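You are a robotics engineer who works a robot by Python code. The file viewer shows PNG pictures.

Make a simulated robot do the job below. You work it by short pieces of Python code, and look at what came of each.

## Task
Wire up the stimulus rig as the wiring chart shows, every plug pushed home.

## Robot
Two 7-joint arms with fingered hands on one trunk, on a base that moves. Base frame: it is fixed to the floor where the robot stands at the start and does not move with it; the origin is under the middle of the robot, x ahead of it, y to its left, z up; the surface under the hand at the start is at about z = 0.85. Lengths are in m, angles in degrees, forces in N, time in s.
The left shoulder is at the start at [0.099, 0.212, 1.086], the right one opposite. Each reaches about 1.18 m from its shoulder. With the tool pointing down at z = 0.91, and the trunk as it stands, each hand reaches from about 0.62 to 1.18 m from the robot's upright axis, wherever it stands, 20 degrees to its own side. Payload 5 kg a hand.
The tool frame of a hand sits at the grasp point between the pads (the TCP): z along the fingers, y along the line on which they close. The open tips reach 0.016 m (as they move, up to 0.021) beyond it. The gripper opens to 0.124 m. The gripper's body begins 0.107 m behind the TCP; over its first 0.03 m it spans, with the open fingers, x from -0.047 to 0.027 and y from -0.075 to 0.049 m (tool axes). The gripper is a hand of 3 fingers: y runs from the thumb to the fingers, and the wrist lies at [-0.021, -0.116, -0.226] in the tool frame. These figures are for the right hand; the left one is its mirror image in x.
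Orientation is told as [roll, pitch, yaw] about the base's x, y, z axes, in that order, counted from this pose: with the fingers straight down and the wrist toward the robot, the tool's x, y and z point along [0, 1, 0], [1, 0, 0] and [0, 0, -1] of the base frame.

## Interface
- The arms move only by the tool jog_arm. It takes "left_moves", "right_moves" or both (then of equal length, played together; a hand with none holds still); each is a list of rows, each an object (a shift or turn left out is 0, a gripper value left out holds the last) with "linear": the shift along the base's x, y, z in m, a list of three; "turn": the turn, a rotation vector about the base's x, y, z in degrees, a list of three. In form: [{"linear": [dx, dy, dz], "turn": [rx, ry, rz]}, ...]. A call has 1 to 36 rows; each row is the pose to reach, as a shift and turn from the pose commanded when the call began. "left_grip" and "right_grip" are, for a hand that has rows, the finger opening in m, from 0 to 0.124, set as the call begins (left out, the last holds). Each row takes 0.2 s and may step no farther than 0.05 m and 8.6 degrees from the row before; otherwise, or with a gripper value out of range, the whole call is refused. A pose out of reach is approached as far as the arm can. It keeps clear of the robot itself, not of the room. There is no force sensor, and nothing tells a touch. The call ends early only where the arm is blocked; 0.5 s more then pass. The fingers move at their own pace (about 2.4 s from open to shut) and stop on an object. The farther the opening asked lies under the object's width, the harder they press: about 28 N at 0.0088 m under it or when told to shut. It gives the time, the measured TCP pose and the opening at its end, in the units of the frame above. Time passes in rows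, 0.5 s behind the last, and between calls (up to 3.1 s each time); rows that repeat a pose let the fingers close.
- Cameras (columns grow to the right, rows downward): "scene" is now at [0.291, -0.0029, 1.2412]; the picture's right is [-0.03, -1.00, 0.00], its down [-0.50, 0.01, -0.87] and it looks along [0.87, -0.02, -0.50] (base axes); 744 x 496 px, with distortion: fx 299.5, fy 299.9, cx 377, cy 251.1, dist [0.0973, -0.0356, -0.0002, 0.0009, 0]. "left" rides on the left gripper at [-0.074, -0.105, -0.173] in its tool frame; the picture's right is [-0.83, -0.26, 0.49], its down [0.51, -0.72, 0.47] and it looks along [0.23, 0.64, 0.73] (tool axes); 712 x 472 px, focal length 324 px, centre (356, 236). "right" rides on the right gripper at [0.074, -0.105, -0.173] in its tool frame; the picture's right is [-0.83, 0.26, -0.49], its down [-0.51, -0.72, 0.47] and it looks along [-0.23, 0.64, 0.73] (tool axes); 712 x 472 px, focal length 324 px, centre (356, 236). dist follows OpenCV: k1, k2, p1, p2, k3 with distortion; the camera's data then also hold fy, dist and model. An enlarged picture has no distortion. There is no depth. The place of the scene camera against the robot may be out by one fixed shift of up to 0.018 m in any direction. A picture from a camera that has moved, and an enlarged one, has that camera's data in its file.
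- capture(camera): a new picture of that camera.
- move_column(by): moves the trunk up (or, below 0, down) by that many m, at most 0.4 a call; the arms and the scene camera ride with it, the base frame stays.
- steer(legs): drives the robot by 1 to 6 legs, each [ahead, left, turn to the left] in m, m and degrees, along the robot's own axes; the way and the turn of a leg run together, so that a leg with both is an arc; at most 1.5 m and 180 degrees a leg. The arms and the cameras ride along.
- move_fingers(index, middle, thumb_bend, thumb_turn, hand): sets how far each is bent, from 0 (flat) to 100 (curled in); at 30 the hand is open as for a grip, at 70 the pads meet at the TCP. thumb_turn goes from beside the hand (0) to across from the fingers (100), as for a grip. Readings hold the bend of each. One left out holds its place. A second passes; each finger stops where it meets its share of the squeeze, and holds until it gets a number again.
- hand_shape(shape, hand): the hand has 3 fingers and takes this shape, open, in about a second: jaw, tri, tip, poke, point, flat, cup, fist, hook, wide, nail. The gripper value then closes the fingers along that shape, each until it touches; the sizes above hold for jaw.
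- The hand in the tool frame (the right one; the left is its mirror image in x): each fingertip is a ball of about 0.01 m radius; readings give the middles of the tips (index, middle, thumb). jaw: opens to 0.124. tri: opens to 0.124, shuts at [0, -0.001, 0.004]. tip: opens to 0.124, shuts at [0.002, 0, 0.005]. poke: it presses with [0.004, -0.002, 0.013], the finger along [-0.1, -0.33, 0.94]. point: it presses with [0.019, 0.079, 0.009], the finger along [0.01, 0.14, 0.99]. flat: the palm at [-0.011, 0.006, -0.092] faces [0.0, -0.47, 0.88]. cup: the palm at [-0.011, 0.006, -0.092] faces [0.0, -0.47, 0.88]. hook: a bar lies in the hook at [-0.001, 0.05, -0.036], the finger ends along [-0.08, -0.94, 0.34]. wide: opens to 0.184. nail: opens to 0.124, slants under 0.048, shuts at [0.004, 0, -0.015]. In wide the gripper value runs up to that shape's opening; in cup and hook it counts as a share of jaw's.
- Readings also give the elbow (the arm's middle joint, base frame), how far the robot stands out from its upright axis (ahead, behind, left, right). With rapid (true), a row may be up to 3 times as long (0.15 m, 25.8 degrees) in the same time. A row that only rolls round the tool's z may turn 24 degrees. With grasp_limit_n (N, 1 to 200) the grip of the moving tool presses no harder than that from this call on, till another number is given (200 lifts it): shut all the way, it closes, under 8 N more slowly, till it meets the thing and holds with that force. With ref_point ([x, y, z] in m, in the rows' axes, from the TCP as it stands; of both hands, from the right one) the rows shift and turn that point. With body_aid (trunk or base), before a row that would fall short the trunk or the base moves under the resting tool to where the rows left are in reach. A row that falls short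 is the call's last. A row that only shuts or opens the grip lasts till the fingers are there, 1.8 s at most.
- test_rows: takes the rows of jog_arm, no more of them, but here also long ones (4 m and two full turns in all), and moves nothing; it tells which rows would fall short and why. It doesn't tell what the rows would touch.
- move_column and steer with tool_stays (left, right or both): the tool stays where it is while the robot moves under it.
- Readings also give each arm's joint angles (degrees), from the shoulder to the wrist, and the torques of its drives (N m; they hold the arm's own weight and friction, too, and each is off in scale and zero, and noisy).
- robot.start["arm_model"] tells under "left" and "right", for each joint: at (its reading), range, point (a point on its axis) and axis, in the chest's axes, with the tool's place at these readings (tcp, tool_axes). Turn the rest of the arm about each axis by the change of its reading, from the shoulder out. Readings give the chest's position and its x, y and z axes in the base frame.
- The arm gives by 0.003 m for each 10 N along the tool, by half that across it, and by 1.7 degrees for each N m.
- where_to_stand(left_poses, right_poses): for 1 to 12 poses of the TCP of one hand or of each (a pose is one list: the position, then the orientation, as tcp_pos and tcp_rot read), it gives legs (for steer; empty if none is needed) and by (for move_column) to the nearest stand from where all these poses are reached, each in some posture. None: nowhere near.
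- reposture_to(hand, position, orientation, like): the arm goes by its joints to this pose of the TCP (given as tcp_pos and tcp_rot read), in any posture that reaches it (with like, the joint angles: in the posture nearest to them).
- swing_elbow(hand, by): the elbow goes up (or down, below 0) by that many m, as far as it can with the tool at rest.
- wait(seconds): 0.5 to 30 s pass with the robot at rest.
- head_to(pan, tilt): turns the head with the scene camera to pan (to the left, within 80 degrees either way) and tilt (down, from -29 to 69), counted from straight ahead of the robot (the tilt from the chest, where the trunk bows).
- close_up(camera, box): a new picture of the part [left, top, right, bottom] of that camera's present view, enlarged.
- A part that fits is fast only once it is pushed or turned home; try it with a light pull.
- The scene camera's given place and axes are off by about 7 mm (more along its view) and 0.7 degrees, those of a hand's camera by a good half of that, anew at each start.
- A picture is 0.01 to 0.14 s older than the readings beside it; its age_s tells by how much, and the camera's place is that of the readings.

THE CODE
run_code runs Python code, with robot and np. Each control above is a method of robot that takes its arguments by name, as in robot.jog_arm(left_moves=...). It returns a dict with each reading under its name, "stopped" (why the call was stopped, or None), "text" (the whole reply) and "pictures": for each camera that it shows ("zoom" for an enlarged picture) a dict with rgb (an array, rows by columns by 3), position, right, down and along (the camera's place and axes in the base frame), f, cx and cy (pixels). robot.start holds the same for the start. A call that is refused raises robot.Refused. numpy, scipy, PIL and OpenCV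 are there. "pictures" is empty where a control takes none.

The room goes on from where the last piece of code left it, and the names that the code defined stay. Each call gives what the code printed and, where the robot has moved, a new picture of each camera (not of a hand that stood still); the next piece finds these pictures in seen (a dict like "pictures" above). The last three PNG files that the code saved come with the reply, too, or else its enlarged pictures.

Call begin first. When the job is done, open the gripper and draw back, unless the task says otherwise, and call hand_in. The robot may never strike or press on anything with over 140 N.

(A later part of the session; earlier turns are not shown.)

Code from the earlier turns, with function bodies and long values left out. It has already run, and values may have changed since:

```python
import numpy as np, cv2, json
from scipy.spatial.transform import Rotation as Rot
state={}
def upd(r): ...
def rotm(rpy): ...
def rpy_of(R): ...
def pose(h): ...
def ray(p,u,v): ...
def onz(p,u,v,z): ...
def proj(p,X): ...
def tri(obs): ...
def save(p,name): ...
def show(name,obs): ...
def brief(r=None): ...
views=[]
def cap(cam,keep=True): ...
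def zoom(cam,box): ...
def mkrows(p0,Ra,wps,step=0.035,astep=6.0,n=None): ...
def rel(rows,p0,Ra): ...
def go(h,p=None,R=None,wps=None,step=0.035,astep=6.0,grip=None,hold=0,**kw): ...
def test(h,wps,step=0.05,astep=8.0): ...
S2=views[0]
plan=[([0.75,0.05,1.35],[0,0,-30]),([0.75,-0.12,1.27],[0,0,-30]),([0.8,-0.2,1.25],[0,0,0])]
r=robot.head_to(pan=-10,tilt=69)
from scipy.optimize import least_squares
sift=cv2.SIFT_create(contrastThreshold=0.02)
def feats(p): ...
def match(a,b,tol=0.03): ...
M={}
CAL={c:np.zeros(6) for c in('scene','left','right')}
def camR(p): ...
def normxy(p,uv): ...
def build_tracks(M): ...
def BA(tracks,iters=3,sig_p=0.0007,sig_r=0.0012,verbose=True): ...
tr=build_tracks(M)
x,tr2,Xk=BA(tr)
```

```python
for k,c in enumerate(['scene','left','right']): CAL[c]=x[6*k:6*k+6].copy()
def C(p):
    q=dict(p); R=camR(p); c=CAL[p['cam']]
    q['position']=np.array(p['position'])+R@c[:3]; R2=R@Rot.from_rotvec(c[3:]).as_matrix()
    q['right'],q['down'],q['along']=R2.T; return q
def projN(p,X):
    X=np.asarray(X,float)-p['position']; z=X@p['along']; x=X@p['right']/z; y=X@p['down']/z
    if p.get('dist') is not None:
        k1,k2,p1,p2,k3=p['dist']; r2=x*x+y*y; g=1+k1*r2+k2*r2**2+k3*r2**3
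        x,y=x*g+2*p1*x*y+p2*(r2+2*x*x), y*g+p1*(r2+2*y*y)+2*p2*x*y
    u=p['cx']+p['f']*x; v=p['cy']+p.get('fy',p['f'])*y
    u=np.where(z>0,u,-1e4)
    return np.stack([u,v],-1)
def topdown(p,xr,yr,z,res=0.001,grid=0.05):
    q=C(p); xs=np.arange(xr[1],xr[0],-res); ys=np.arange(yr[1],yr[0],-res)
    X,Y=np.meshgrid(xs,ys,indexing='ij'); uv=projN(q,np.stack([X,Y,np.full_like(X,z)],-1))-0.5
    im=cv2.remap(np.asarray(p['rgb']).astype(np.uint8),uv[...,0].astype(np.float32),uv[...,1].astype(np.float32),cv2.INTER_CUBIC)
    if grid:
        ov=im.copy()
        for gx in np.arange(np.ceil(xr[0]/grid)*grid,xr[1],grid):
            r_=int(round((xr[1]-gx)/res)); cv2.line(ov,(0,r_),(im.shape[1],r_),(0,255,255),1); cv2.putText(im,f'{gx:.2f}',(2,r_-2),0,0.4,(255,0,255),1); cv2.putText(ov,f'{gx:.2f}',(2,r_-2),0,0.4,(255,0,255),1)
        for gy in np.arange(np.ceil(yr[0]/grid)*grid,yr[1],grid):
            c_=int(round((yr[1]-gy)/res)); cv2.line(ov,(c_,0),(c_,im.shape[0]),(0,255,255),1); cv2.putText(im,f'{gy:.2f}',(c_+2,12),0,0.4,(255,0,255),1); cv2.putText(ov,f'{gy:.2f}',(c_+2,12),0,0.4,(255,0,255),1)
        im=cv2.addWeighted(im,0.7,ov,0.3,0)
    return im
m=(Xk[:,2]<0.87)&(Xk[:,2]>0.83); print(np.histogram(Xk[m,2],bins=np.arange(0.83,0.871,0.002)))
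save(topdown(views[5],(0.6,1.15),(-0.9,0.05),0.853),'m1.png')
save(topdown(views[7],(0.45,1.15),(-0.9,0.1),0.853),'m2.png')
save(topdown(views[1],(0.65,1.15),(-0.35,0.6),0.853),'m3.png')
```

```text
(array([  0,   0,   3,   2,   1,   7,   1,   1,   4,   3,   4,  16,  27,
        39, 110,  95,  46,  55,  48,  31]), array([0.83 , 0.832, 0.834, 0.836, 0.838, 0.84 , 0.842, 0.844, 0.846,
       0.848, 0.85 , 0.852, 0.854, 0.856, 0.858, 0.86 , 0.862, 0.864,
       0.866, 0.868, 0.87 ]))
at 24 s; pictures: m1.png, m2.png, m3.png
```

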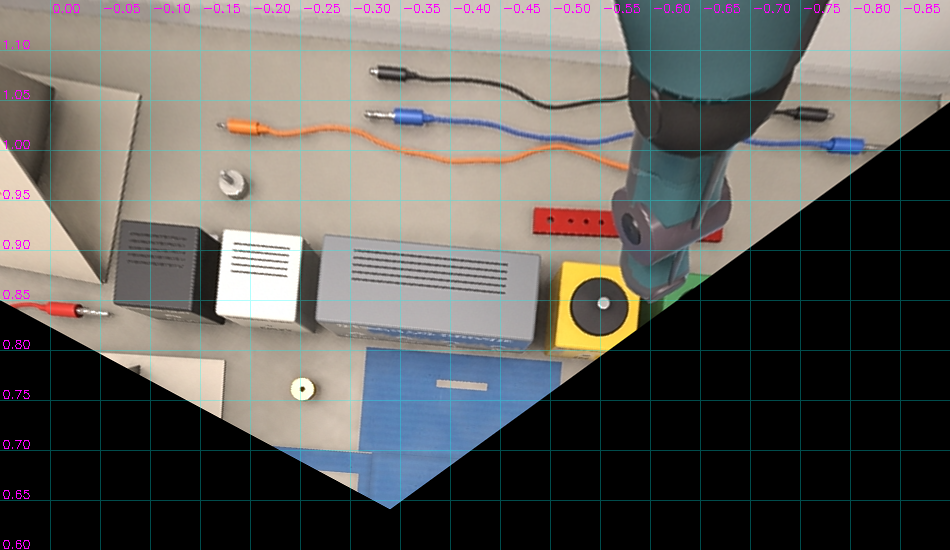

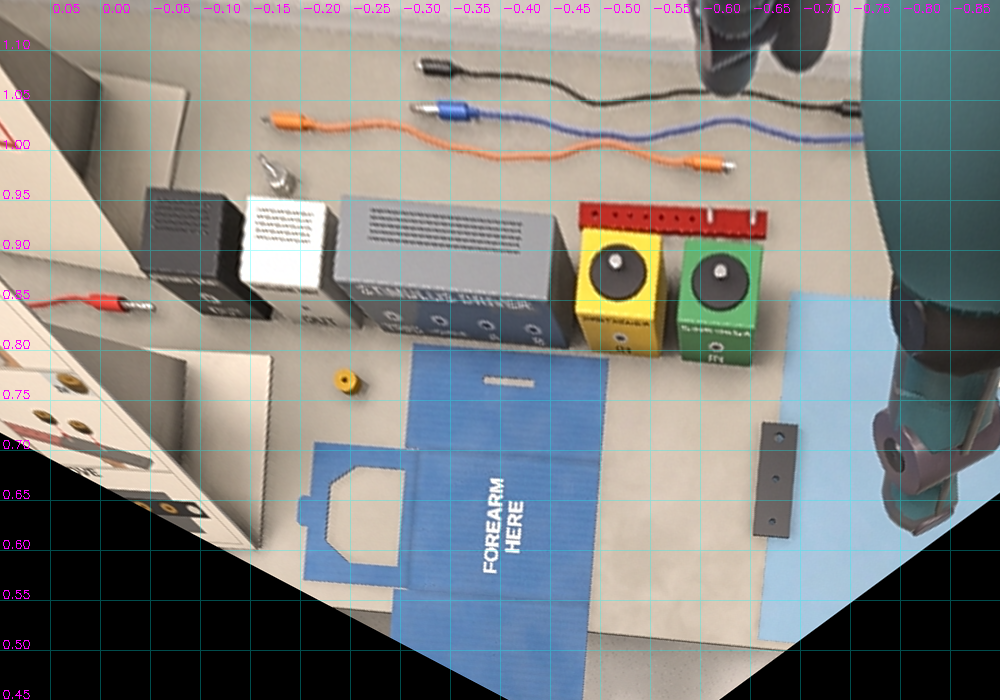

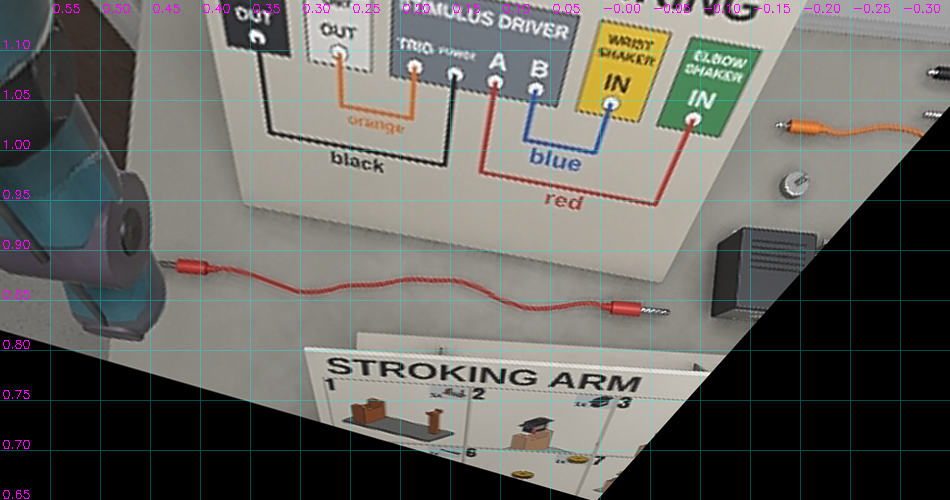

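```python
upd(robot.head_to(pan=-25,tilt=45))
go('left',[0.72,0.2,1.38],rotm([0,0,0]))
def settle(t=1.0): upd(robot.wait(seconds=t))
for p,e in [([0.68,-0.5,1.2],[0,0,55]),([0.8,-0.45,1.15],[0,0,85]),([0.55,-0.5,1.15],[0,0,115])]:
    go('right',p,rotm(e)); settle(); v=cap('right'); save(v,f"v{v['id']}.png")
brief()
```

```text
left [0.7201, 0.2006, 1.3779] [0.1, 0.3, -0.2] w 0.1235 jaw q [105.6, 44.4, -55.2, 103.3, 66.3, -101.9, 48.3] elb [0.4021, 0.5257, 1.3572]
right [0.5516, -0.4987, 1.1511] [0.1, 0.3, 115.3] w 0.1237 jaw q [-35.4, 107.5, 45.7, 90.9, 136.6, -91.5, -103.7] elb [0.1811, -0.6591, 1.4241]
t 37.3 base [-0.0015, 0.0019, 0.1] chest [0.0169, 0.0007, 1.3429] trunk [-0.525, 0.038] out [0.815, 0.26, 0.621, 0.752]
at 37 s; pictures: scene, right, left, v12.png, v13.png, v14.png
```

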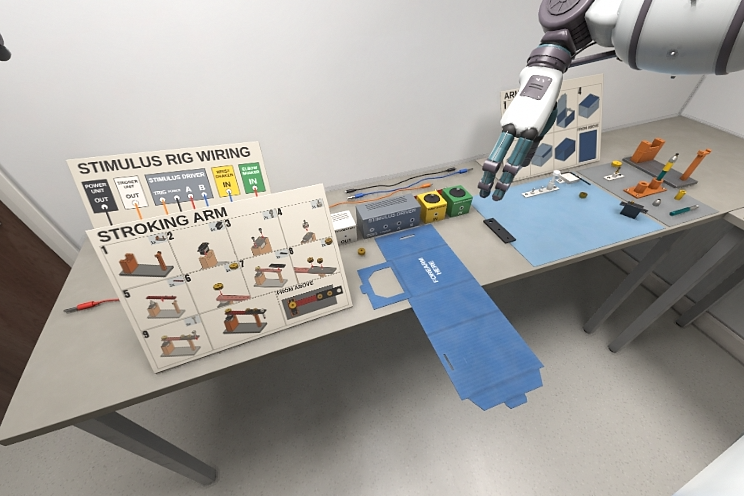

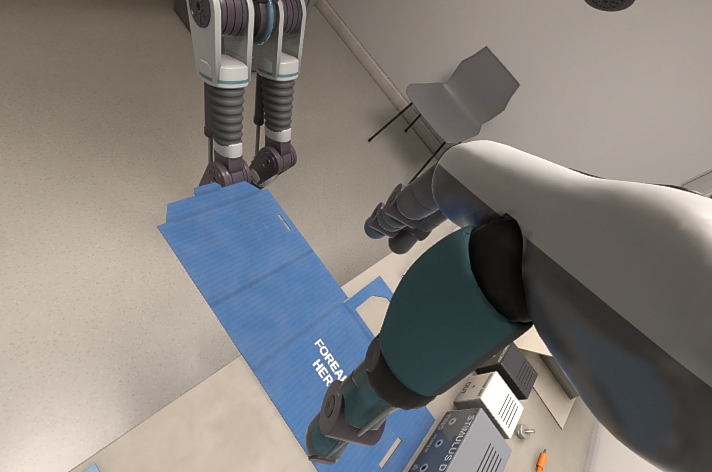

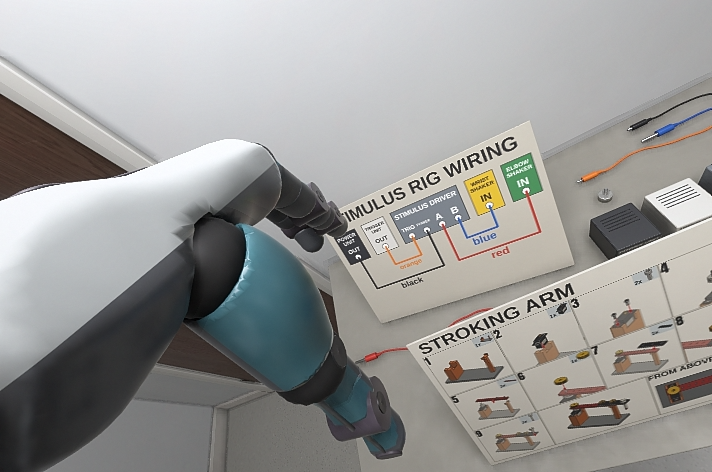

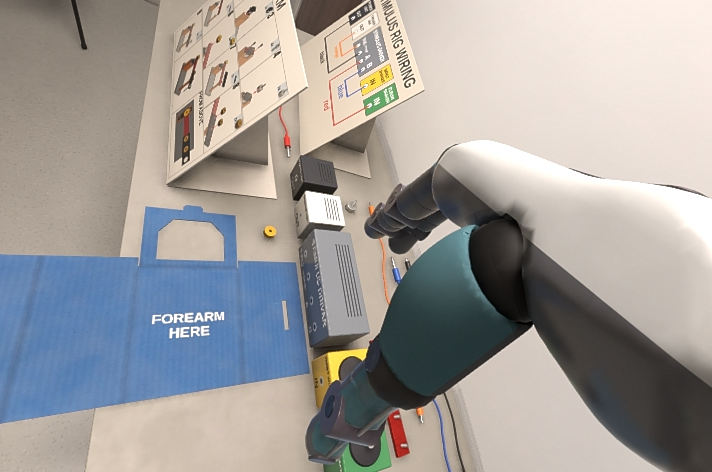

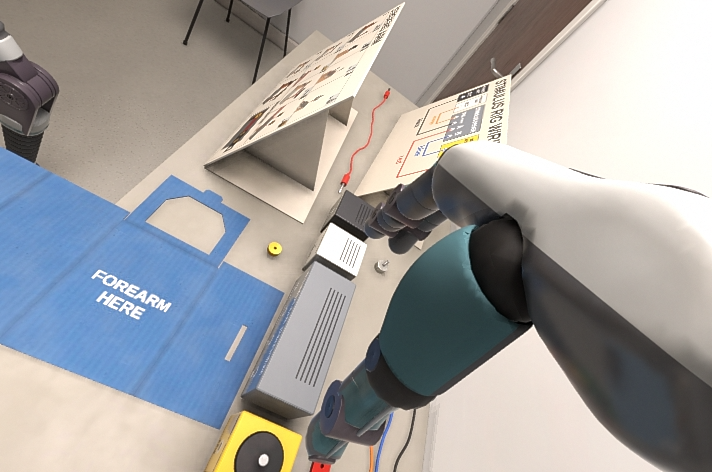

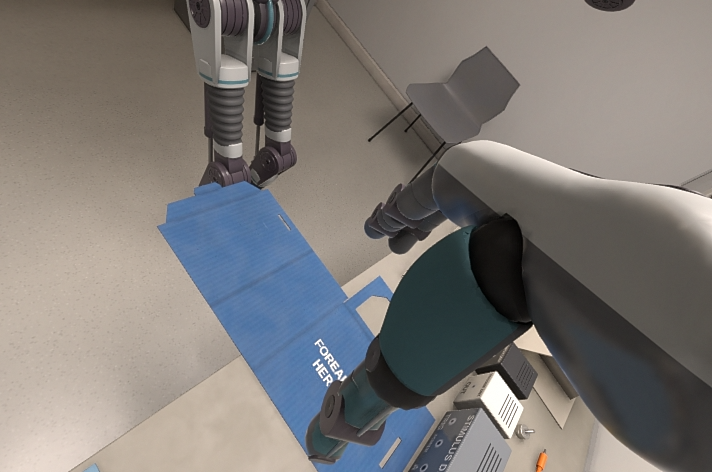

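```python
cap('scene');cap('left')
go('right',[0.58,-0.42,1.2],rotm([0,0,40]))
r=upd(robot.hand_shape(shape='nail',hand='right')); print(state['right_fingertips'],state['right_bend'],state['right_grip_width'])
for w in (0.048,0.035,0.025,0.018,0.012,0.006,0.0):
    r=upd(robot.jog_arm(right_moves=[{}]*3,right_grip=w)); settle(1.0)
    print(w,state['right_grip_width'],state['right_fingertips'],state['right_bend'])
r=upd(robot.jog_arm(right_moves=[{}]*3,right_grip=0.022)); settle(1.0)
p=cap('scene',False); uv=projN(C(p),pose('right')[0]); print(uv)
z=zoom('scene',[uv[0]-75,uv[1]-75,uv[0]+75,uv[1]+25]); save(z,'z1.png')
z=zoom('right',[270,200,450,360]); save(z,'z2.png')
```

```text
OFF TARGET right 0.0059 0.28
[[0.0011, 0.0699, 0.0023], [-0.014, -0.0044, -0.0508], [-0.0004, -0.0721, 0.0017]] [31.0, 90.0, 30.0, 97.0] 0.116
0.048 0.0483 [[0.003, 0.0336, -0.0139], [-0.0132, -0.0046, -0.0565], [0.003, -0.0351, -0.0156]] [64.0, 93.0, 44.0, 100.0]
0.035 0.0357 [[0.0033, 0.028, -0.0152], [-0.0132, -0.0046, -0.0565], [0.0028, -0.0288, -0.0155]] [70.0, 93.0, 50.0, 100.0]
0.025 0.0248 [[0.0039, 0.0224, -0.0142], [-0.0132, -0.0046, -0.0565], [0.0035, -0.0235, -0.0171]] [72.0, 93.0, 50.0, 100.0]
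0.018 0.0176 [[0.0047, 0.0195, -0.0137], [-0.0132, -0.0046, -0.0565], [0.0024, -0.0202, -0.016]] [73.0, 93.0, 50.0, 100.0]
0.012 0.0112 [[0.0058, 0.0163, -0.0152], [-0.0132, -0.0046, -0.0565], [0.0033, -0.0172, -0.0158]] [73.0, 93.0, 50.0, 100.0]
0.006 0.0059 [[0.0061, 0.0137, -0.0142], [-0.0129, -0.0043, -0.0573], [0.0027, -0.0139, -0.0161]] [74.0, 93.0, 50.0, 100.0]
0.0 0.0 [[0.007, 0.0049, -0.017], [-0.013, -0.0029, -0.0712], [0.0022, -0.0081, -0.0172]] [76.0, 100.0, 55.0, 100.0]
[474.1906 160.651 ]
at 61 s; pictures: scene, right, z1.png, z2.png
```

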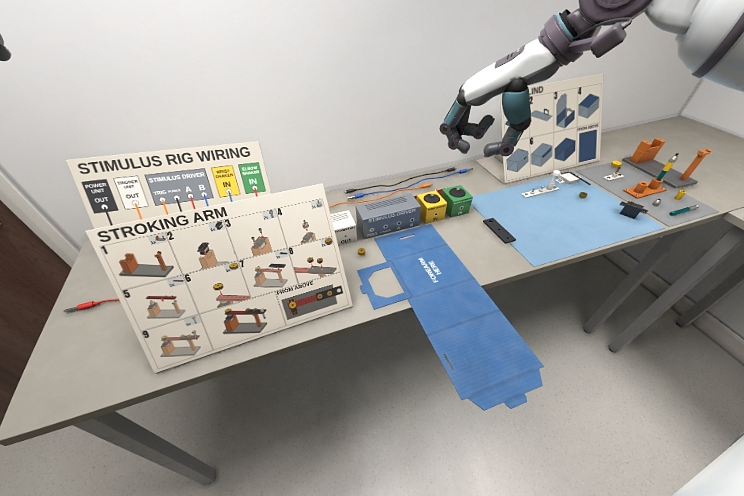

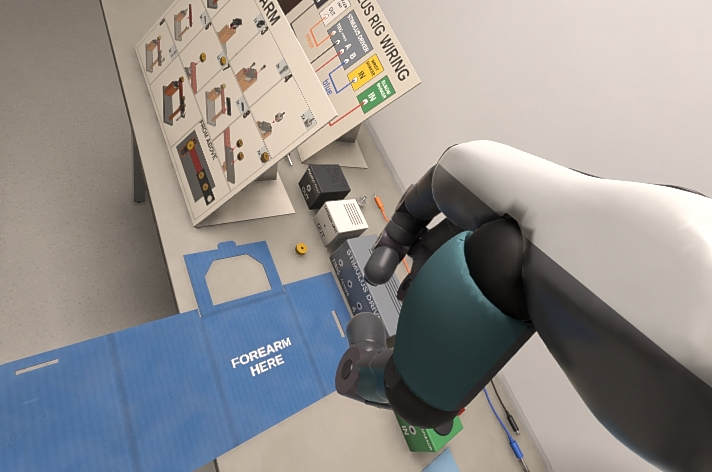

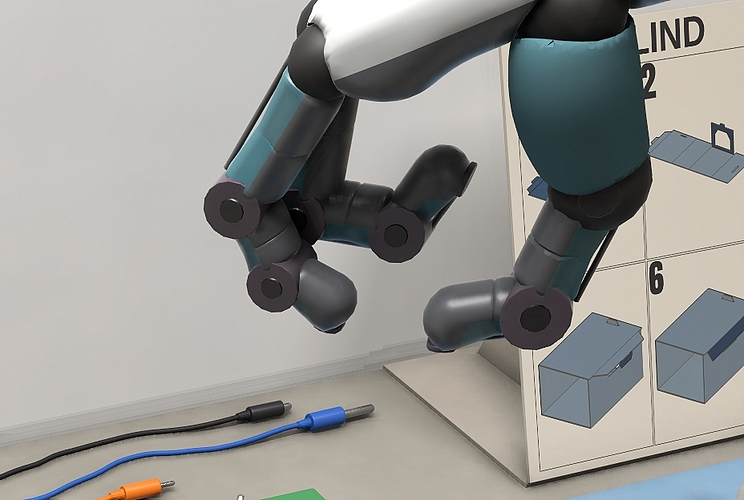

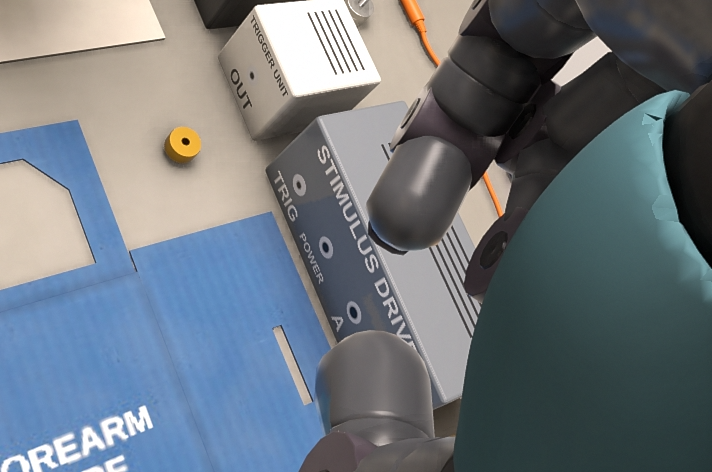

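```python
ims=[]
for sh in('tip','jaw','tri'):
    r=upd(robot.hand_shape(shape=sh,hand='right'))
    for w in (0.03,0.02,0.012):
        r=upd(robot.jog_arm(right_moves=[{}]*3,right_grip=w)); settle(1.5)
        print(sh,w,state['right_grip_width'],state['right_fingertips'],state['right_bend'])
    z=zoom('scene',[uv[0]-75,uv[1]-75,uv[0]+75,uv[1]+25]); z2=zoom('right',[250,190,490,350])
    save(np.hstack([z['rgb'][:472],z2['rgb'][:472]]),f'sh_{sh}.png')
```

```text
tip 0.03 0.0318 [[0.0023, 0.0256, 0.0043], [-0.0125, -0.0032, -0.0563], [0.0001, -0.0257, 0.0034]] [60.0, 93.0, 60.0, 100.0]
tip 0.02 0.0162 [[0.0022, 0.0192, 0.0051], [-0.013, -0.0036, -0.0562], [0.0001, -0.0206, 0.004]] [62.0, 93.0, 64.0, 100.0]
tip 0.012 0.0115 [[0.0014, 0.0153, 0.0068], [-0.0138, -0.0038, -0.0564], [0.0004, -0.0166, 0.0046]] [65.0, 93.0, 66.0, 100.0]
jaw 0.03 0.0307 [[0.009, 0.0242, 0.0052], [-0.0147, 0.0258, 0.0049], [0.0002, -0.0256, 0.0031]] [61.0, 61.0, 60.0, 100.0]
jaw 0.02 0.0196 [[0.0089, 0.018, 0.0048], [-0.0167, 0.0198, 0.0048], [-0.0003, -0.0197, 0.0027]] [64.0, 64.0, 64.0, 100.0]
jaw 0.012 0.0115 [[0.0087, 0.0153, 0.0045], [-0.0167, 0.0162, 0.0043], [0.0005, -0.0172, 0.0031]] [66.0, 66.0, 66.0, 100.0]
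tri 0.03 0.0307 [[0.0124, 0.0246, 0.0045], [-0.0121, 0.0238, 0.004], [0.0004, -0.0258, 0.003]] [60.0, 61.0, 60.0, 100.0]
tri 0.02 0.0197 [[0.0125, 0.02, 0.0049], [-0.0129, 0.0196, 0.0051], [0.0001, -0.0214, 0.0025]] [63.0, 63.0, 63.0, 100.0]
tri 0.012 0.0133 [[0.0131, 0.0157, 0.0054], [-0.0133, 0.0148, 0.0049], [-0.0003, -0.0163, 0.0031]] [66.0, 66.0, 65.0, 100.0]
at 93 s; pictures: scene, right, sh_tip.png, sh_jaw.png, sh_tri.png
```

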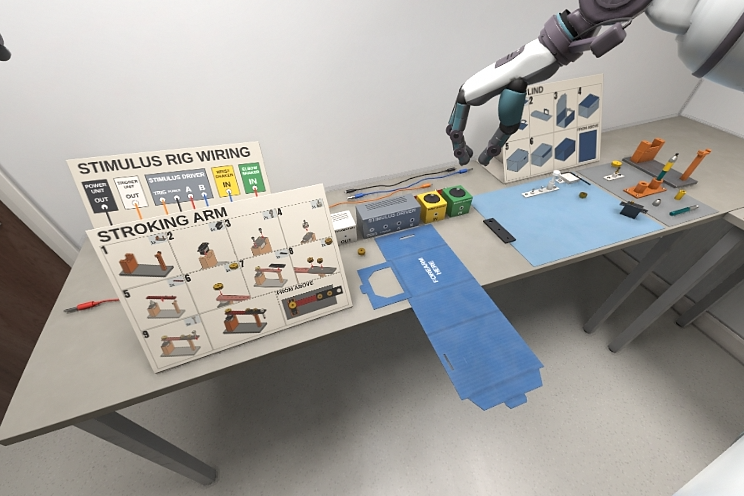

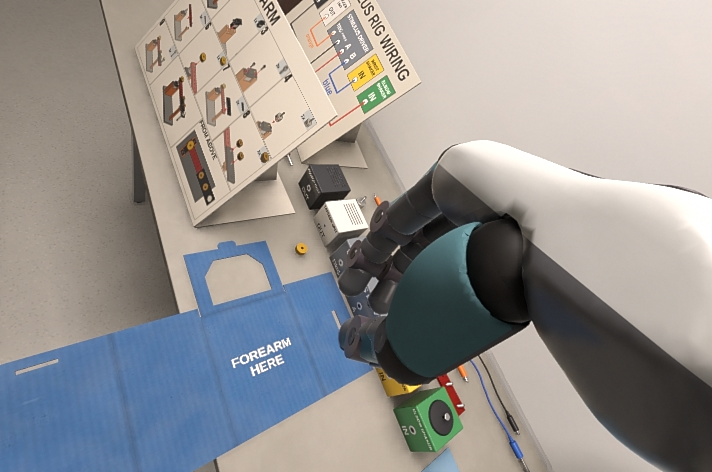

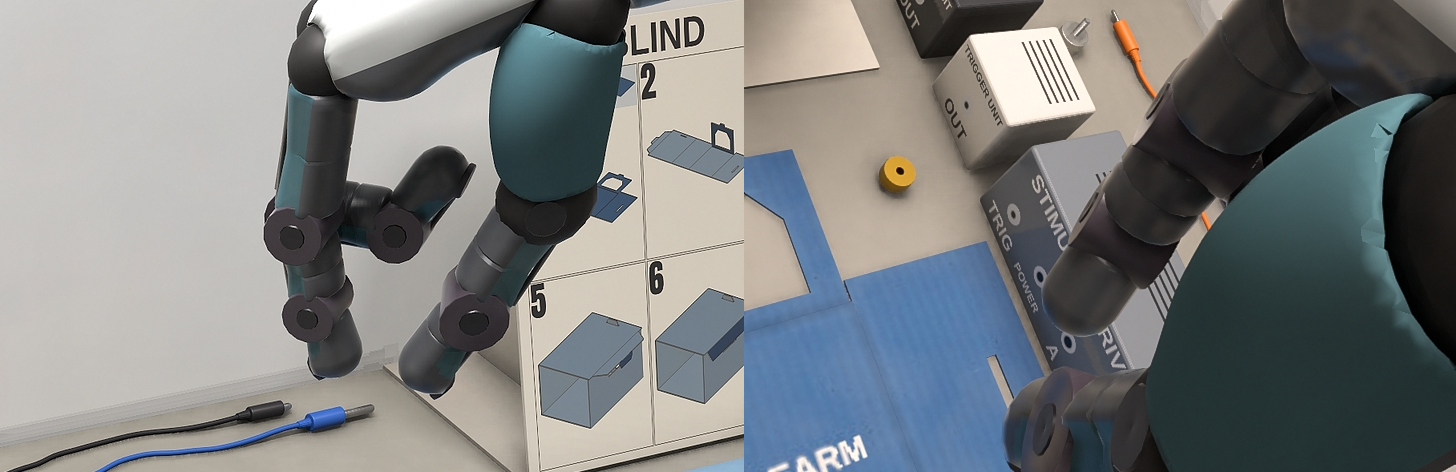

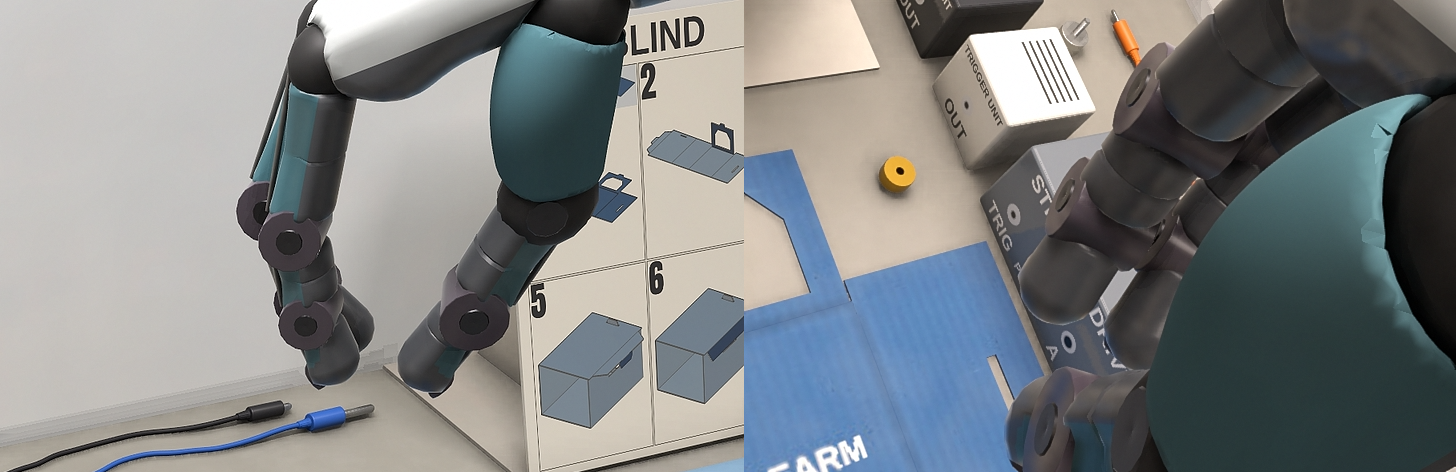

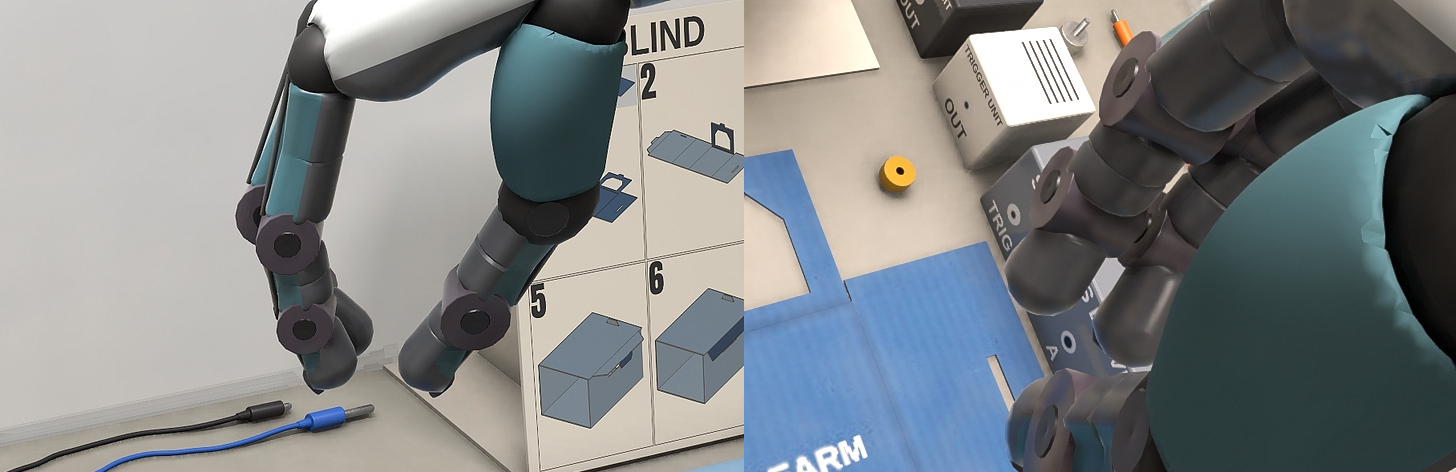

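```python
upd(robot.hand_shape(shape='nail',hand='right')); upd(robot.jog_arm(right_moves=[{}]*3,right_grip=0.022))
go('right',[0.58,-0.35,1.25],rotm([0,0,10]))
r=robot.steer(legs=[[0.0,-0.36,-5]]); brief(r); settle()
upd(robot.head_to(pan=0,tilt=40)); settle()
for c in('scene','left','right'): cap(c)
brief()
```

```text
left [0.7187, -0.2221, 1.3786] [0.2, 0.3, -5.2] w 0.1235 jaw q [104.4, 44.5, -55.9, 103.2, 66.1, -101.1, 48.3] elb [0.4246, 0.1308, 1.3617]
right [0.5316, -0.7551, 1.2507] [0.0, -0.2, 5.1] w 0.0213 nail q [-21.7, 102.6, 49.4, 125.2, 83.0, -63.7, 38.7] elb [0.0559, -1.0395, 1.4349]
t 102.0 base [-0.0141, -0.3569, -5.1] chest [-0.0028, -0.359, 1.3496] trunk [-0.527, 0.036] out [0.815, 0.26, 0.62, 0.762]
left [0.7189, -0.2194, 1.3797] [0.1, 0.3, -5.2] w 0.1235 jaw q [104.4, 44.6, -55.9, 103.2, 66.1, -101.0, 48.3] elb [0.4275, 0.1311, 1.3617]
right [0.5323, -0.7542, 1.2493] [-0.1, -0.2, 5.1] w 0.0213 nail q [-21.7, 102.6, 49.4, 125.2, 83.0, -63.7, 38.7] elb [0.0524, -1.035, 1.4352]
t 105.2 base [-0.0141, -0.3566, -5.1] chest [-0.0011, -0.3575, 1.349] trunk [-0.527, 0.036] out [0.815, 0.26, 0.621, 0.761]
at 105 s; pictures: scene, right, left
```

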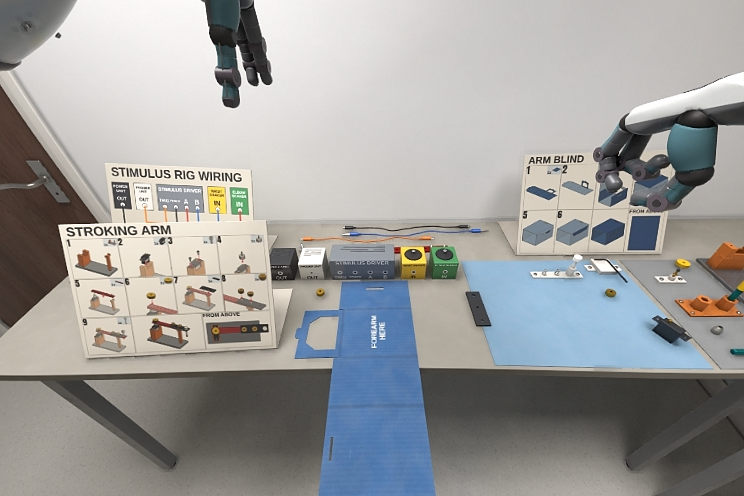

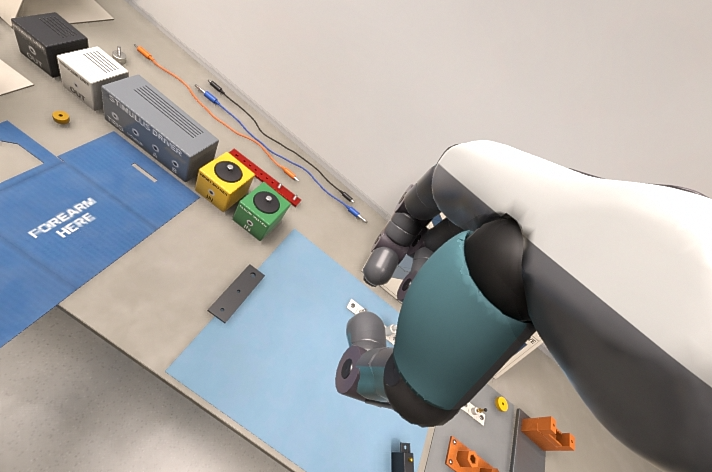

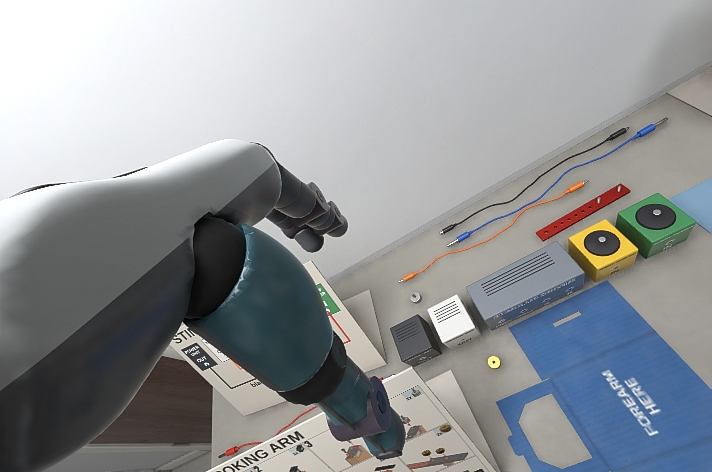

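```python
def T(*obs):
    X,e=tri([(C(p),u,v) for p,u,v in obs]); return X,np.round(np.array(e)*1000,1)
print('chart top R',T((views[17],268,220.5),(views[0],322,184),(views[12],308,87)))
print('chart top L',T((views[17],58,223),(views[0],86,231)))
print('wiring top R',T((views[17],251,165),(views[0],259,141),(views[12],425,91)))
print('wiring top L',T((views[17],105,163),(views[0],67,160)))
r=robot.move_column(by=-0.2,tool_stays='both'); brief(r)
for i in range(6):
    settle(1.0); print(state['clock'],state['right_tcp_pos'],state['left_tcp_pos'],state['chest position'])
print(state['chest axes'])
```

```text
chart top R (array([ 0.7499, -0.175 ,  1.1225]), array([1.2, 0.9, 0.7]))
chart top L (array([0.7719, 0.243 , 1.1283]), array([1.6, 1.6]))
wiring top R (array([ 1.013 , -0.0881,  1.1285]), array([9. , 3.2, 5.8]))
wiring top L (array([1.0808, 0.3216, 1.1285]), array([0.2, 0.2]))
left [0.7181, -0.2206, 1.3803] [0.1, 0.2, -5.2] w 0.1235 jaw q [141.1, 37.5, -52.1, 90.9, 73.6, -115.2, 44.4] elb [0.4852, 0.0824, 1.2755]
right [0.5322, -0.7542, 1.2506] [-0.1, -0.2, 5.1] w 0.0213 nail q [3.8, 106.2, 68.9, 117.5, 100.8, -84.2, 34.0] elb [0.1068, -1.0306, 1.2765]
t 108.9 base [-0.0141, -0.3566, -5.1] chest [0.057, -0.3637, 1.1474] trunk [-0.327, 0.236] out [0.815, 0.289, 0.578, 0.748]
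109.9 [0.5324, -0.7542, 1.2501] [0.7187, -0.2191, 1.3797] [0.0571, -0.3638, 1.1473]
110.9 [0.5322, -0.7551, 1.2498] [0.7187, -0.219, 1.3796] [0.0571, -0.3637, 1.1473]
111.9 [0.5322, -0.7551, 1.2497] [0.7187, -0.219, 1.3795] [0.0571, -0.3637, 1.1473]
112.9 [0.5322, -0.7551, 1.2497] [0.7187, -0.219, 1.3795] [0.0571, -0.3637, 1.1473]
113.9 [0.5322, -0.7551, 1.2497] [0.7187, -0.219, 1.3795] [0.0571, -0.3637, 1.1473]
114.9 [0.5322, -0.7551, 1.2497] [0.7187, -0.219, 1.3795] [0.0571, -0.3637, 1.1473]
[[0.8291, -0.073, -0.5543], [0.0877, 0.9961, 0.0], [0.5521, -0.0486, 0.8323]]
at 115 s; pictures: scene
```

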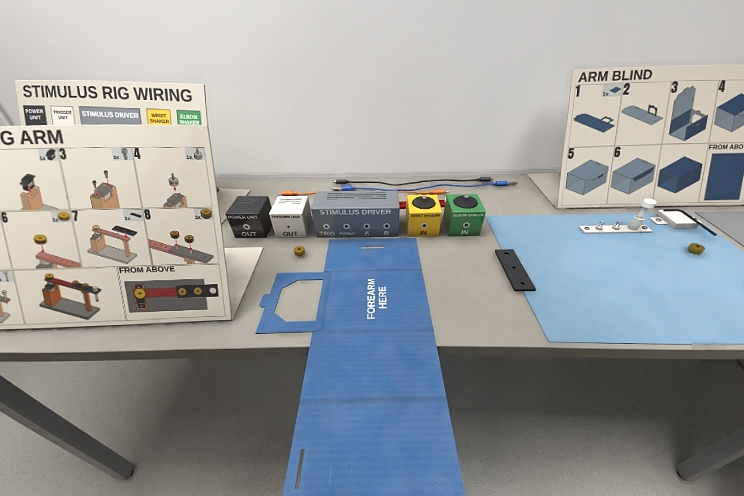

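```python
cap('scene')
z=zoom('scene',[220,180,350,266]); save(z,'z1.png')
z=zoom('scene',[350,175,490,268]); save(z,'z2.png')
go('right',wps=[([0.6,-0.55,1.1],rotm([0,0,0])),([0.68,-0.5,0.97],rotm([0,-15,-5]))]); settle(2); v=cap('right'); brief()
z=zoom('right',[60,90,300,250]); save(z,'z3.png')
```

```text
left [0.7183, -0.2191, 1.3804] [0.1, 0.3, -5.2] w 0.1235 jaw q [140.9, 37.6, -52.1, 91.0, 73.6, -115.1, 44.5] elb [0.4872, 0.0851, 1.2759]
right [0.6802, -0.5013, 0.9702] [0.2, -15.0, -4.8] w 0.0214 nail q [-25.5, 138.6, 57.9, 129.4, 45.5, -68.1, 101.7] elb [0.3639, -0.8948, 1.313]
t 120.7 base [-0.0141, -0.3566, -5.1] chest [0.0565, -0.3623, 1.1477] trunk [-0.327, 0.236] out [0.815, 0.289, 0.578, 0.596]
at 121 s; pictures: scene, right, z1.png, z2.png, z3.png
```

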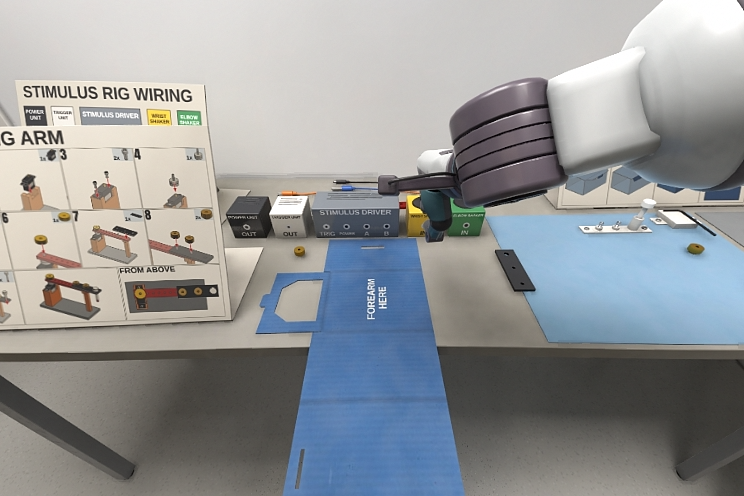

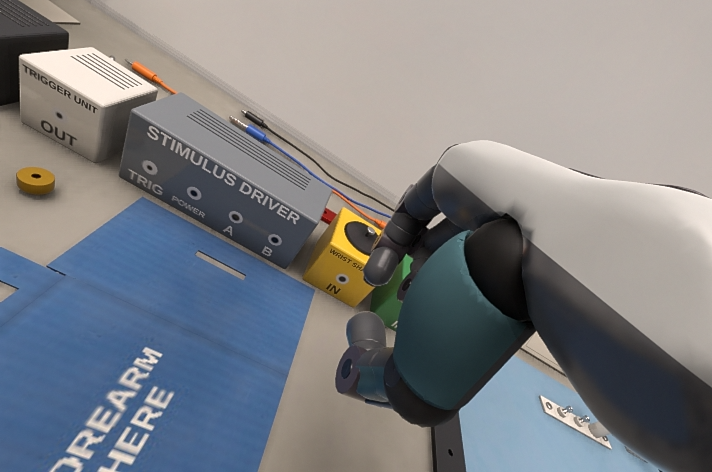

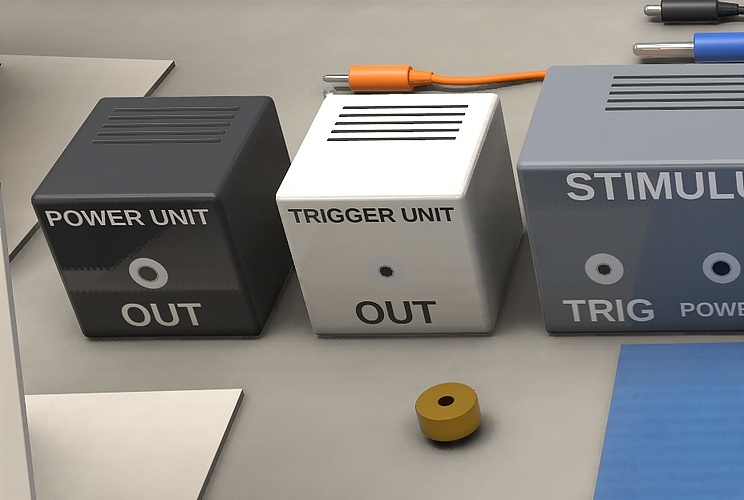

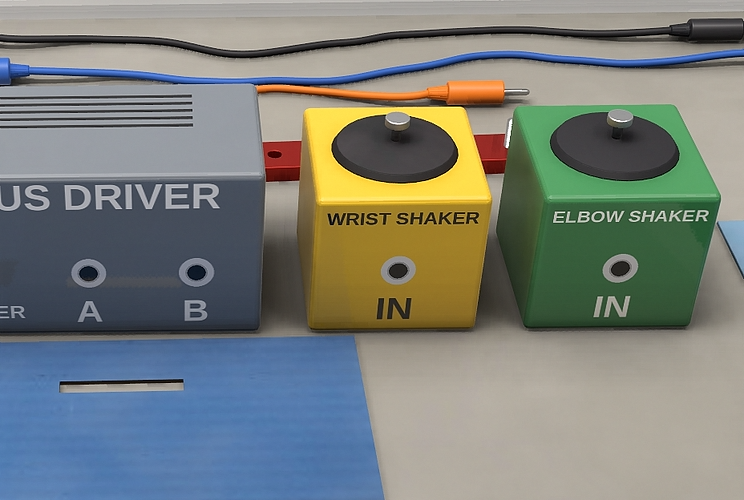

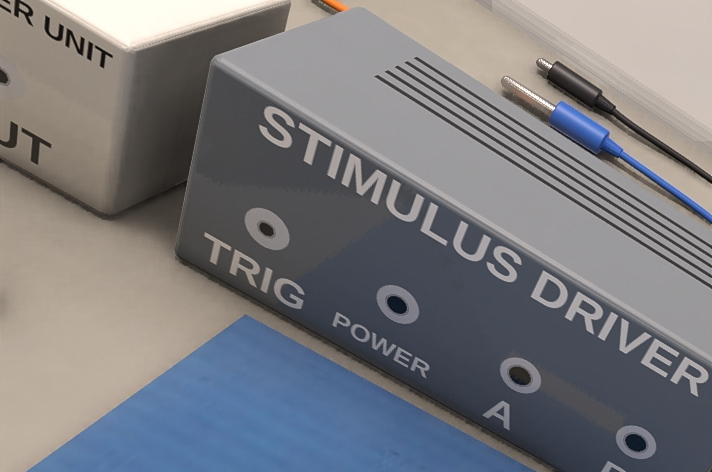

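```python
from scipy.ndimage import map_coordinates, gaussian_filter
from scipy.optimize import minimize
YAW=-4.9
def dirv(yaw): return np.array([np.cos(np.radians(yaw)),np.sin(np.radians(yaw)),0])
SN=['pout','tout','TRIG','POWER','A','B','wrist','elbow']
sv=views[20] if views[20]['cam']=='scene' else None
print([(v['id'],v['cam']) for v in views[-4:]])
rv=views[-1]; rv2=views[19]
SOCK={}
for n,a,b in [('pout',(248.5,227),(32,53)),('tout',(288.5,227),(77,84)),('TRIG',(325.5,226.5),(115,118)),('POWER',(346,226.5),(135,133)),('A',(366.5,226.5),(155,148)),('B',(387,226.5),(175,163.5)),('wrist',(424.5,225.5),(211,193)),('elbow',(466,225.3),(248,223))]:
    SOCK[n],e=T((sv,*a),(rv2,*b)); print(n,SOCK[n],e)
def rectify(p,X,nrm,half=0.014,res=0.0001):
    q=C(p); a=np.cross(nrm,[0,0,1.]); a/=np.linalg.norm(a); b=np.cross(nrm,a)   # a: right as seen from the front, b: down
    g=np.arange(-half,half+res/2,res); A_,B_=np.meshgrid(g,g)
    uv=projN(q,X+A_[...,None]*a+B_[...,None]*b)-0.5
    im=cv2.remap(np.asarray(p['rgb']).astype(np.uint8),uv[...,0].astype(np.float32),uv[...,1].astype(np.float32),cv2.INTER_CUBIC)
    return im,a,b
def ringfit(im,rmax=80,search=55):
    g=gaussian_filter(im.astype(float).mean(2),1.0); c0=(im.shape[0]-1)/2
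    rr=np.arange(8,rmax,2.0)[:,None]; th=np.linspace(0,2*np.pi,48,endpoint=False)[None]
    def sc(c):
        v=map_coordinates(g,[c[1]+rr*np.sin(th),c[0]+rr*np.cos(th)],order=1,mode='nearest')
        d=np.diff(v,axis=0); return -np.sum(d.mean(1)**2), np.sum(d.mean(1)**2)/np.sum((d**2).mean(1))
    best=min(((sc((c0+i,c0+j))[0],c0+i,c0+j) for i in range(-search,search+1,4) for j in range(-search,search+1,4)))
    s=minimize(lambda c:sc(c)[0],best[1:],method='Nelder-Mead',options=dict(xatol=0.05,fatol=1e-2,initial_simplex=np.array(best[1:])+np.array([[0,0],[2,0],[0,2]])))
    return s.x-c0, sc(s.x)[1], -s.fun
def zoomat(cam,X,base=None,w=118):
    base=base or cap(cam,False); uv=projN(C(base),X); H,W=base['rgb'].shape[:2]
    if not(8<uv[0]<W-8 and 8<uv[1]<H-8): return None
    h=w*H/W; l=np.clip(uv[0]-w/2,0,W-w); t=np.clip(uv[1]-h/2,0,H-h)
    return zoom(cam,[l,t,l+w,t+h])
SOBS=[]; shots=[]
def survey(cam,names=SN,qmin=0.55,keep=True):
    base=cap(cam,False); tiles=[]; got={}
    for n in names:
        z=zoomat(cam,SOCK[n],base)
        if z is None: continue
        im,a,b=rectify(z,SOCK[n],dirv(YAW)); c,q,s=ringfit(im)
        X=SOCK[n]+(c[0]*a+c[1]*b)*1e-4; uv=projN(C(z),X)
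        ok=q>qmin and s>150
        t=im.copy(); cc=tuple(int(round(x+140)) for x in c); cv2.circle(t,cc,70,(0,255,0) if ok else (255,0,0),1); cv2.drawMarker(t,cc,(0,255,0),0,10); cv2.putText(t,f'{n} {q:.2f}',(3,25),0,0.9,(255,0,255),2); tiles.append(cv2.resize(t,(140,140),interpolation=cv2.INTER_AREA))
        if ok: got[n]=(normxy(z,uv)[0],c*0.1)
    if keep and got:
        shots.append({'cam':cam,'R':camR(base),'P':np.array(base['position']),'obs':{n:g[0] for n,g in got.items()}})
    print(cam,{n:np.round(g[1],1).tolist() for n,g in got.items()})
    tiles+= [np.zeros((140,140,3),np.uint8)]*(8-len(tiles))
    return np.hstack(tiles)
z=zoomat('right',SOCK['A']); print({k:v for k,v in z.items() if k!='rgb'})
t1=survey('right'); t2=survey('scene'); t3=survey('left')
save(np.vstack([t1,t2,t3]),'t.png')
```

```text
[(18, 'left'), (19, 'right'), (20, 'scene'), (21, 'right')]
pout [ 0.8232 -0.1465  0.8928] [0.8 0.8]
tout [ 0.8251 -0.2275  0.8875] [1.2 1.2]
TRIG [ 0.8133 -0.3107  0.8877] [2.2 2.2]
POWER [ 0.8086 -0.3547  0.8889] [0.9 0.9]
A [ 0.8043 -0.3988  0.8897] [0.4 0.4]
B [ 0.8001 -0.4432  0.8898] [1. 1.]
wrist [ 0.7912 -0.5253  0.8907] [0.4 0.4]
elbow [ 0.7807 -0.6127  0.8917] [0. 0.]
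{'position': array([ 0.5415, -0.4169,  1.1085]), 'right': array([ 0.0575, -0.8386,  0.5417]), 'down': array([-0.6145, -0.4574, -0.6428]), 'along': array([ 0.7868, -0.2959, -0.5417]), 'f': 1957.6, 'cx': 1080.1, 'cy': 368.7, 'age_s': 0.042, 'cam': 'right', 'tcp': (array([ 0.6802, -0.5013,  0.9702]), array([[ 0.0828,  0.9625,  0.2582],
       [ 0.9966, -0.0808, -0.0182],
       [ 0.0034,  0.2588, -0.9659]]))}
right {'tout': [-2.6, 6.2], 'TRIG': [0.1, 2.8], 'POWER': [0.7, 3.5], 'A': [1.2, 4.2], 'B': [1.2, 4.1], 'wrist': [1.5, 4.0]}
scene {'pout': [-4.4, -1.4], 'tout': [0.8, 0.3], 'TRIG': [0.6, -2.2], 'POWER': [0.6, -1.4], 'A': [0.3, -0.6], 'B': [-0.1, -0.7], 'elbow': [0.4, -1.0]}
left {'TRIG': [0.5, 6.0], 'POWER': [0.6, 5.8], 'B': [0.3, 6.3], 'wrist': [-0.7, 3.9], 'elbow': [-1.9, -2.5]}
at 121 s; pictures: t.png
```

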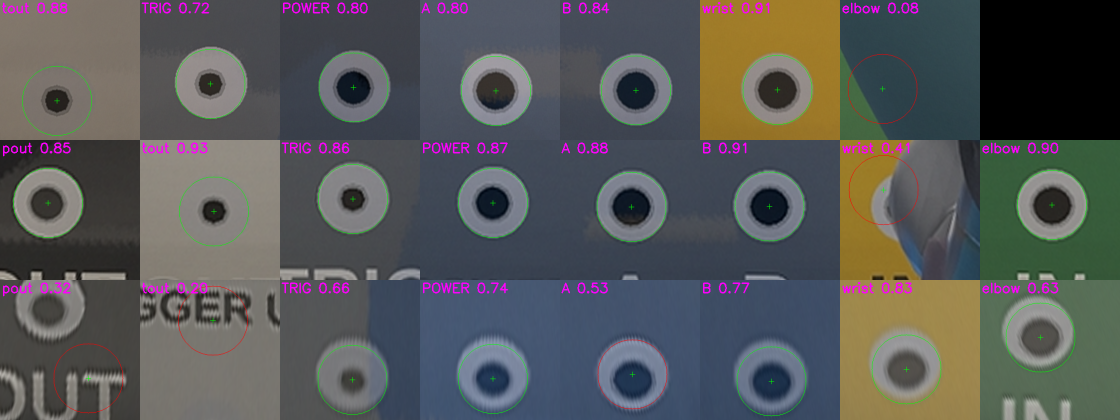

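```python
shots=[s for s in shots if s['cam']!='left']
ZT=0.855
def d_rect(P,o,a,b):
    P=np.atleast_2d(P); la,lb=np.linalg.norm(a),np.linalg.norm(b); ua=a/la; ub=b-(b@ua)*ua; lb=np.linalg.norm(ub); ub=ub/lb
    s=np.clip((P-o)@ua,0,la); t=np.clip((P-o)@ub,0,lb); return np.linalg.norm(P-o-s[:,None]*ua-t[:,None]*ub,axis=1)
def d_box(P,c,half,yaw):
    Q=(np.atleast_2d(P)-c)@Rot.from_euler('z',yaw,degrees=True).as_matrix(); return np.linalg.norm(np.maximum(np.abs(Q)-half,0),axis=1)
A3=np.array
OBST={'stroke':lambda P:d_rect(P,A3([0.602,-0.158,ZT]),A3([0.03,0.42,0]),A3([0.148,-0.012,0.27])),
 'strokestrut':lambda P:d_rect(P,A3([0.79,-0.085,ZT]),A3([0.02,0.26,0]),A3([-0.08,0.006,0.19])),
 'wiring':lambda P:d_rect(P,A3([0.867,-0.056,ZT]),A3([0.075,0.415,0]),A3([0.146,-0.03,0.275])),
 'blind':lambda P:d_rect(P,A3([0.88,-0.90,ZT]),A3([-0.03,-0.42,0]),A3([0.15,-0.01,0.28])),
 'boxes':lambda P:d_box(P,A3([0.848,-0.385,ZT+0.035]),A3([0.045,0.275,0.04]),-5.2),
 'wall':lambda P:(A3([1.125,-0.3,0])-np.atleast_2d(P))@dirv(YAW),
 'table':lambda P:np.where((np.atleast_2d(P)[:,0]>0.22),np.atleast_2d(P)[:,2]-ZT,1)}
HS=[([0.004,0.016,-0.015],0.011),([0.003,-0.017,-0.016],0.011),([0.003,-0.045,-0.022],0.014),([0.004,0.036,-0.032],0.014),([0.006,0.042,-0.062],0.015),([-0.018,0.035,-0.065],0.016),([0,-0.055,-0.065],0.02),([0.0,-0.055,-0.095],0.026),([0.005,0.025,-0.105],0.022),([-0.02,0.02,-0.11],0.022),([-0.01,-0.02,-0.125],0.038),([-0.012,-0.055,-0.15],0.04),([-0.018,-0.085,-0.185],0.04),([-0.021,-0.116,-0.226],0.062),([0.074,-0.11,-0.18],0.025)]
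def spheres(h,p,R,elbow=None):
    m=A3([1,1,1]) if h=='right' else A3([-1,1,1])
    P=A3([p+R@(A3(c)*m) for c,r in HS]); r=A3([r for c,r in HS])
    if elbow is not None:
        w=P[13]; e=A3(elbow); P=np.vstack([P]+[w+(e-w)*t for t in np.linspace(0.12,1,8)]); r=np.r_[r,[0.06]*3,[0.075]*5]
    return P,r
def clear(h,p,R,elbow=None,skip=()):
    P,r=spheres(h,A3(p,float),R,elbow); out={}
    for k,f in OBST.items():
        if k in skip: continue
        d=f(P)-r; out[k]=(round(float(d.min()),3),int(d.argmin()))
    return dict(sorted(out.items(),key=lambda kv:kv[1][0])[:3])
def clearnow(h): return clear(h,*pose(h),state[h+'_elbow'])
def pathclear(h,wps,skip=()):
    p0,Ra=pose(h); best=(9,)
    for p,R in mkrows(p0,Ra,wps,0.015,4):
        c=clear(h,p,R,skip=skip); k=next(iter(c))
        if c[k][0]<best[0]: best=(c[k][0],k,c[k][1],np.round(p,3).tolist())
    return best
plan=[([0.66,-0.42,0.95],[0,-25,10]),([0.66,-0.36,0.96],[0,-10,30]),([0.70,-0.45,0.97],[10,0,60]),([0.66,-0.6,0.97],[0,-10,35]),([0.68,-0.68,0.96],[0,-20,0]),([0.7,-0.6,0.98],[15,-15,-30])]
tl=[]
for p,e in plan:
    c=pathclear('right',[(p,rotm(e))])
    if c[0]<0.03: print('skip',p,c); continue
    go('right',p,rotm(e)); settle(2); print(clearnow('right')); tl.append(survey('right'))
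save(np.vstack(tl),'t.png'); brief()
```

```text
{'table': (0.081, 2), 'boxes': (0.125, 3), 'stroke': (0.232, 4)}
right {'pout': [-1.7, 2.9], 'tout': [1.8, 3.3], 'TRIG': [2.9, 1.5], 'POWER': [3.3, 2.5], 'A': [3.5, 3.4], 'B': [3.4, 3.5], 'elbow': [5.1, 4.0]}
{'table': (0.105, 2), 'boxes': (0.125, 3), 'stroke': (0.158, 4)}
right {'pout': [-0.7, 1.3], 'tout': [2.5, 3.8], 'POWER': [3.5, 2.0], 'wrist': [3.1, 3.1]}
{'boxes': (0.095, 3), 'table': (0.121, 0), 'stroke': (0.237, 4)}
right {'tout': [0.8, 3.1]}
{'boxes': (0.115, 3), 'table': (0.115, 2), 'blind': (0.38, 5)}
right {'pout': [0.4, -0.7], 'tout': [-5.6, 2.6], 'TRIG': [-0.8, -0.6], 'POWER': [0.4, 0.1], 'A': [0.6, 0.8], 'B': [0.1, 1.0], 'wrist': [0.6, 1.1]}
{'boxes': (0.094, 0), 'table': (0.098, 2), 'blind': (0.306, 3)}
right {'POWER': [-1.6, 3.0], 'A': [-1.2, 3.8], 'B': [-1.3, 3.8], 'wrist': [-0.5, 4.0], 'elbow': [2.3, 3.3]}
OFF TARGET right 0.0053 0.3
{'boxes': (0.086, 0), 'table': (0.115, 2), 'blind': (0.344, 3)}
right {'A': [-1.7, 6.7], 'B': [-1.2, 6.7], 'wrist': [0.4, 6.5], 'elbow': [3.0, 4.6]}
left [0.719, -0.22, 1.3799] [0.1, 0.3, -5.2] w 0.1235 jaw q [141.1, 37.5, -52.1, 90.9, 73.6, -115.2, 44.4] elb [0.4848, 0.0817, 1.2732]
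right [0.6991, -0.6, 0.9748] [15.2, -15.0, -30.0] w 0.0214 nail q [-36.8, 124.9, 69.6, 129.3, 40.9, -77.3, 111.7] elb [0.3093, -0.9731, 1.2255]
t 143.3 base [-0.0141, -0.3566, -5.1] chest [0.0565, -0.3611, 1.148] trunk [-0.327, 0.236] out [0.815, 0.289, 0.578, 0.67]
at 143 s; pictures: scene, right, t.png
```

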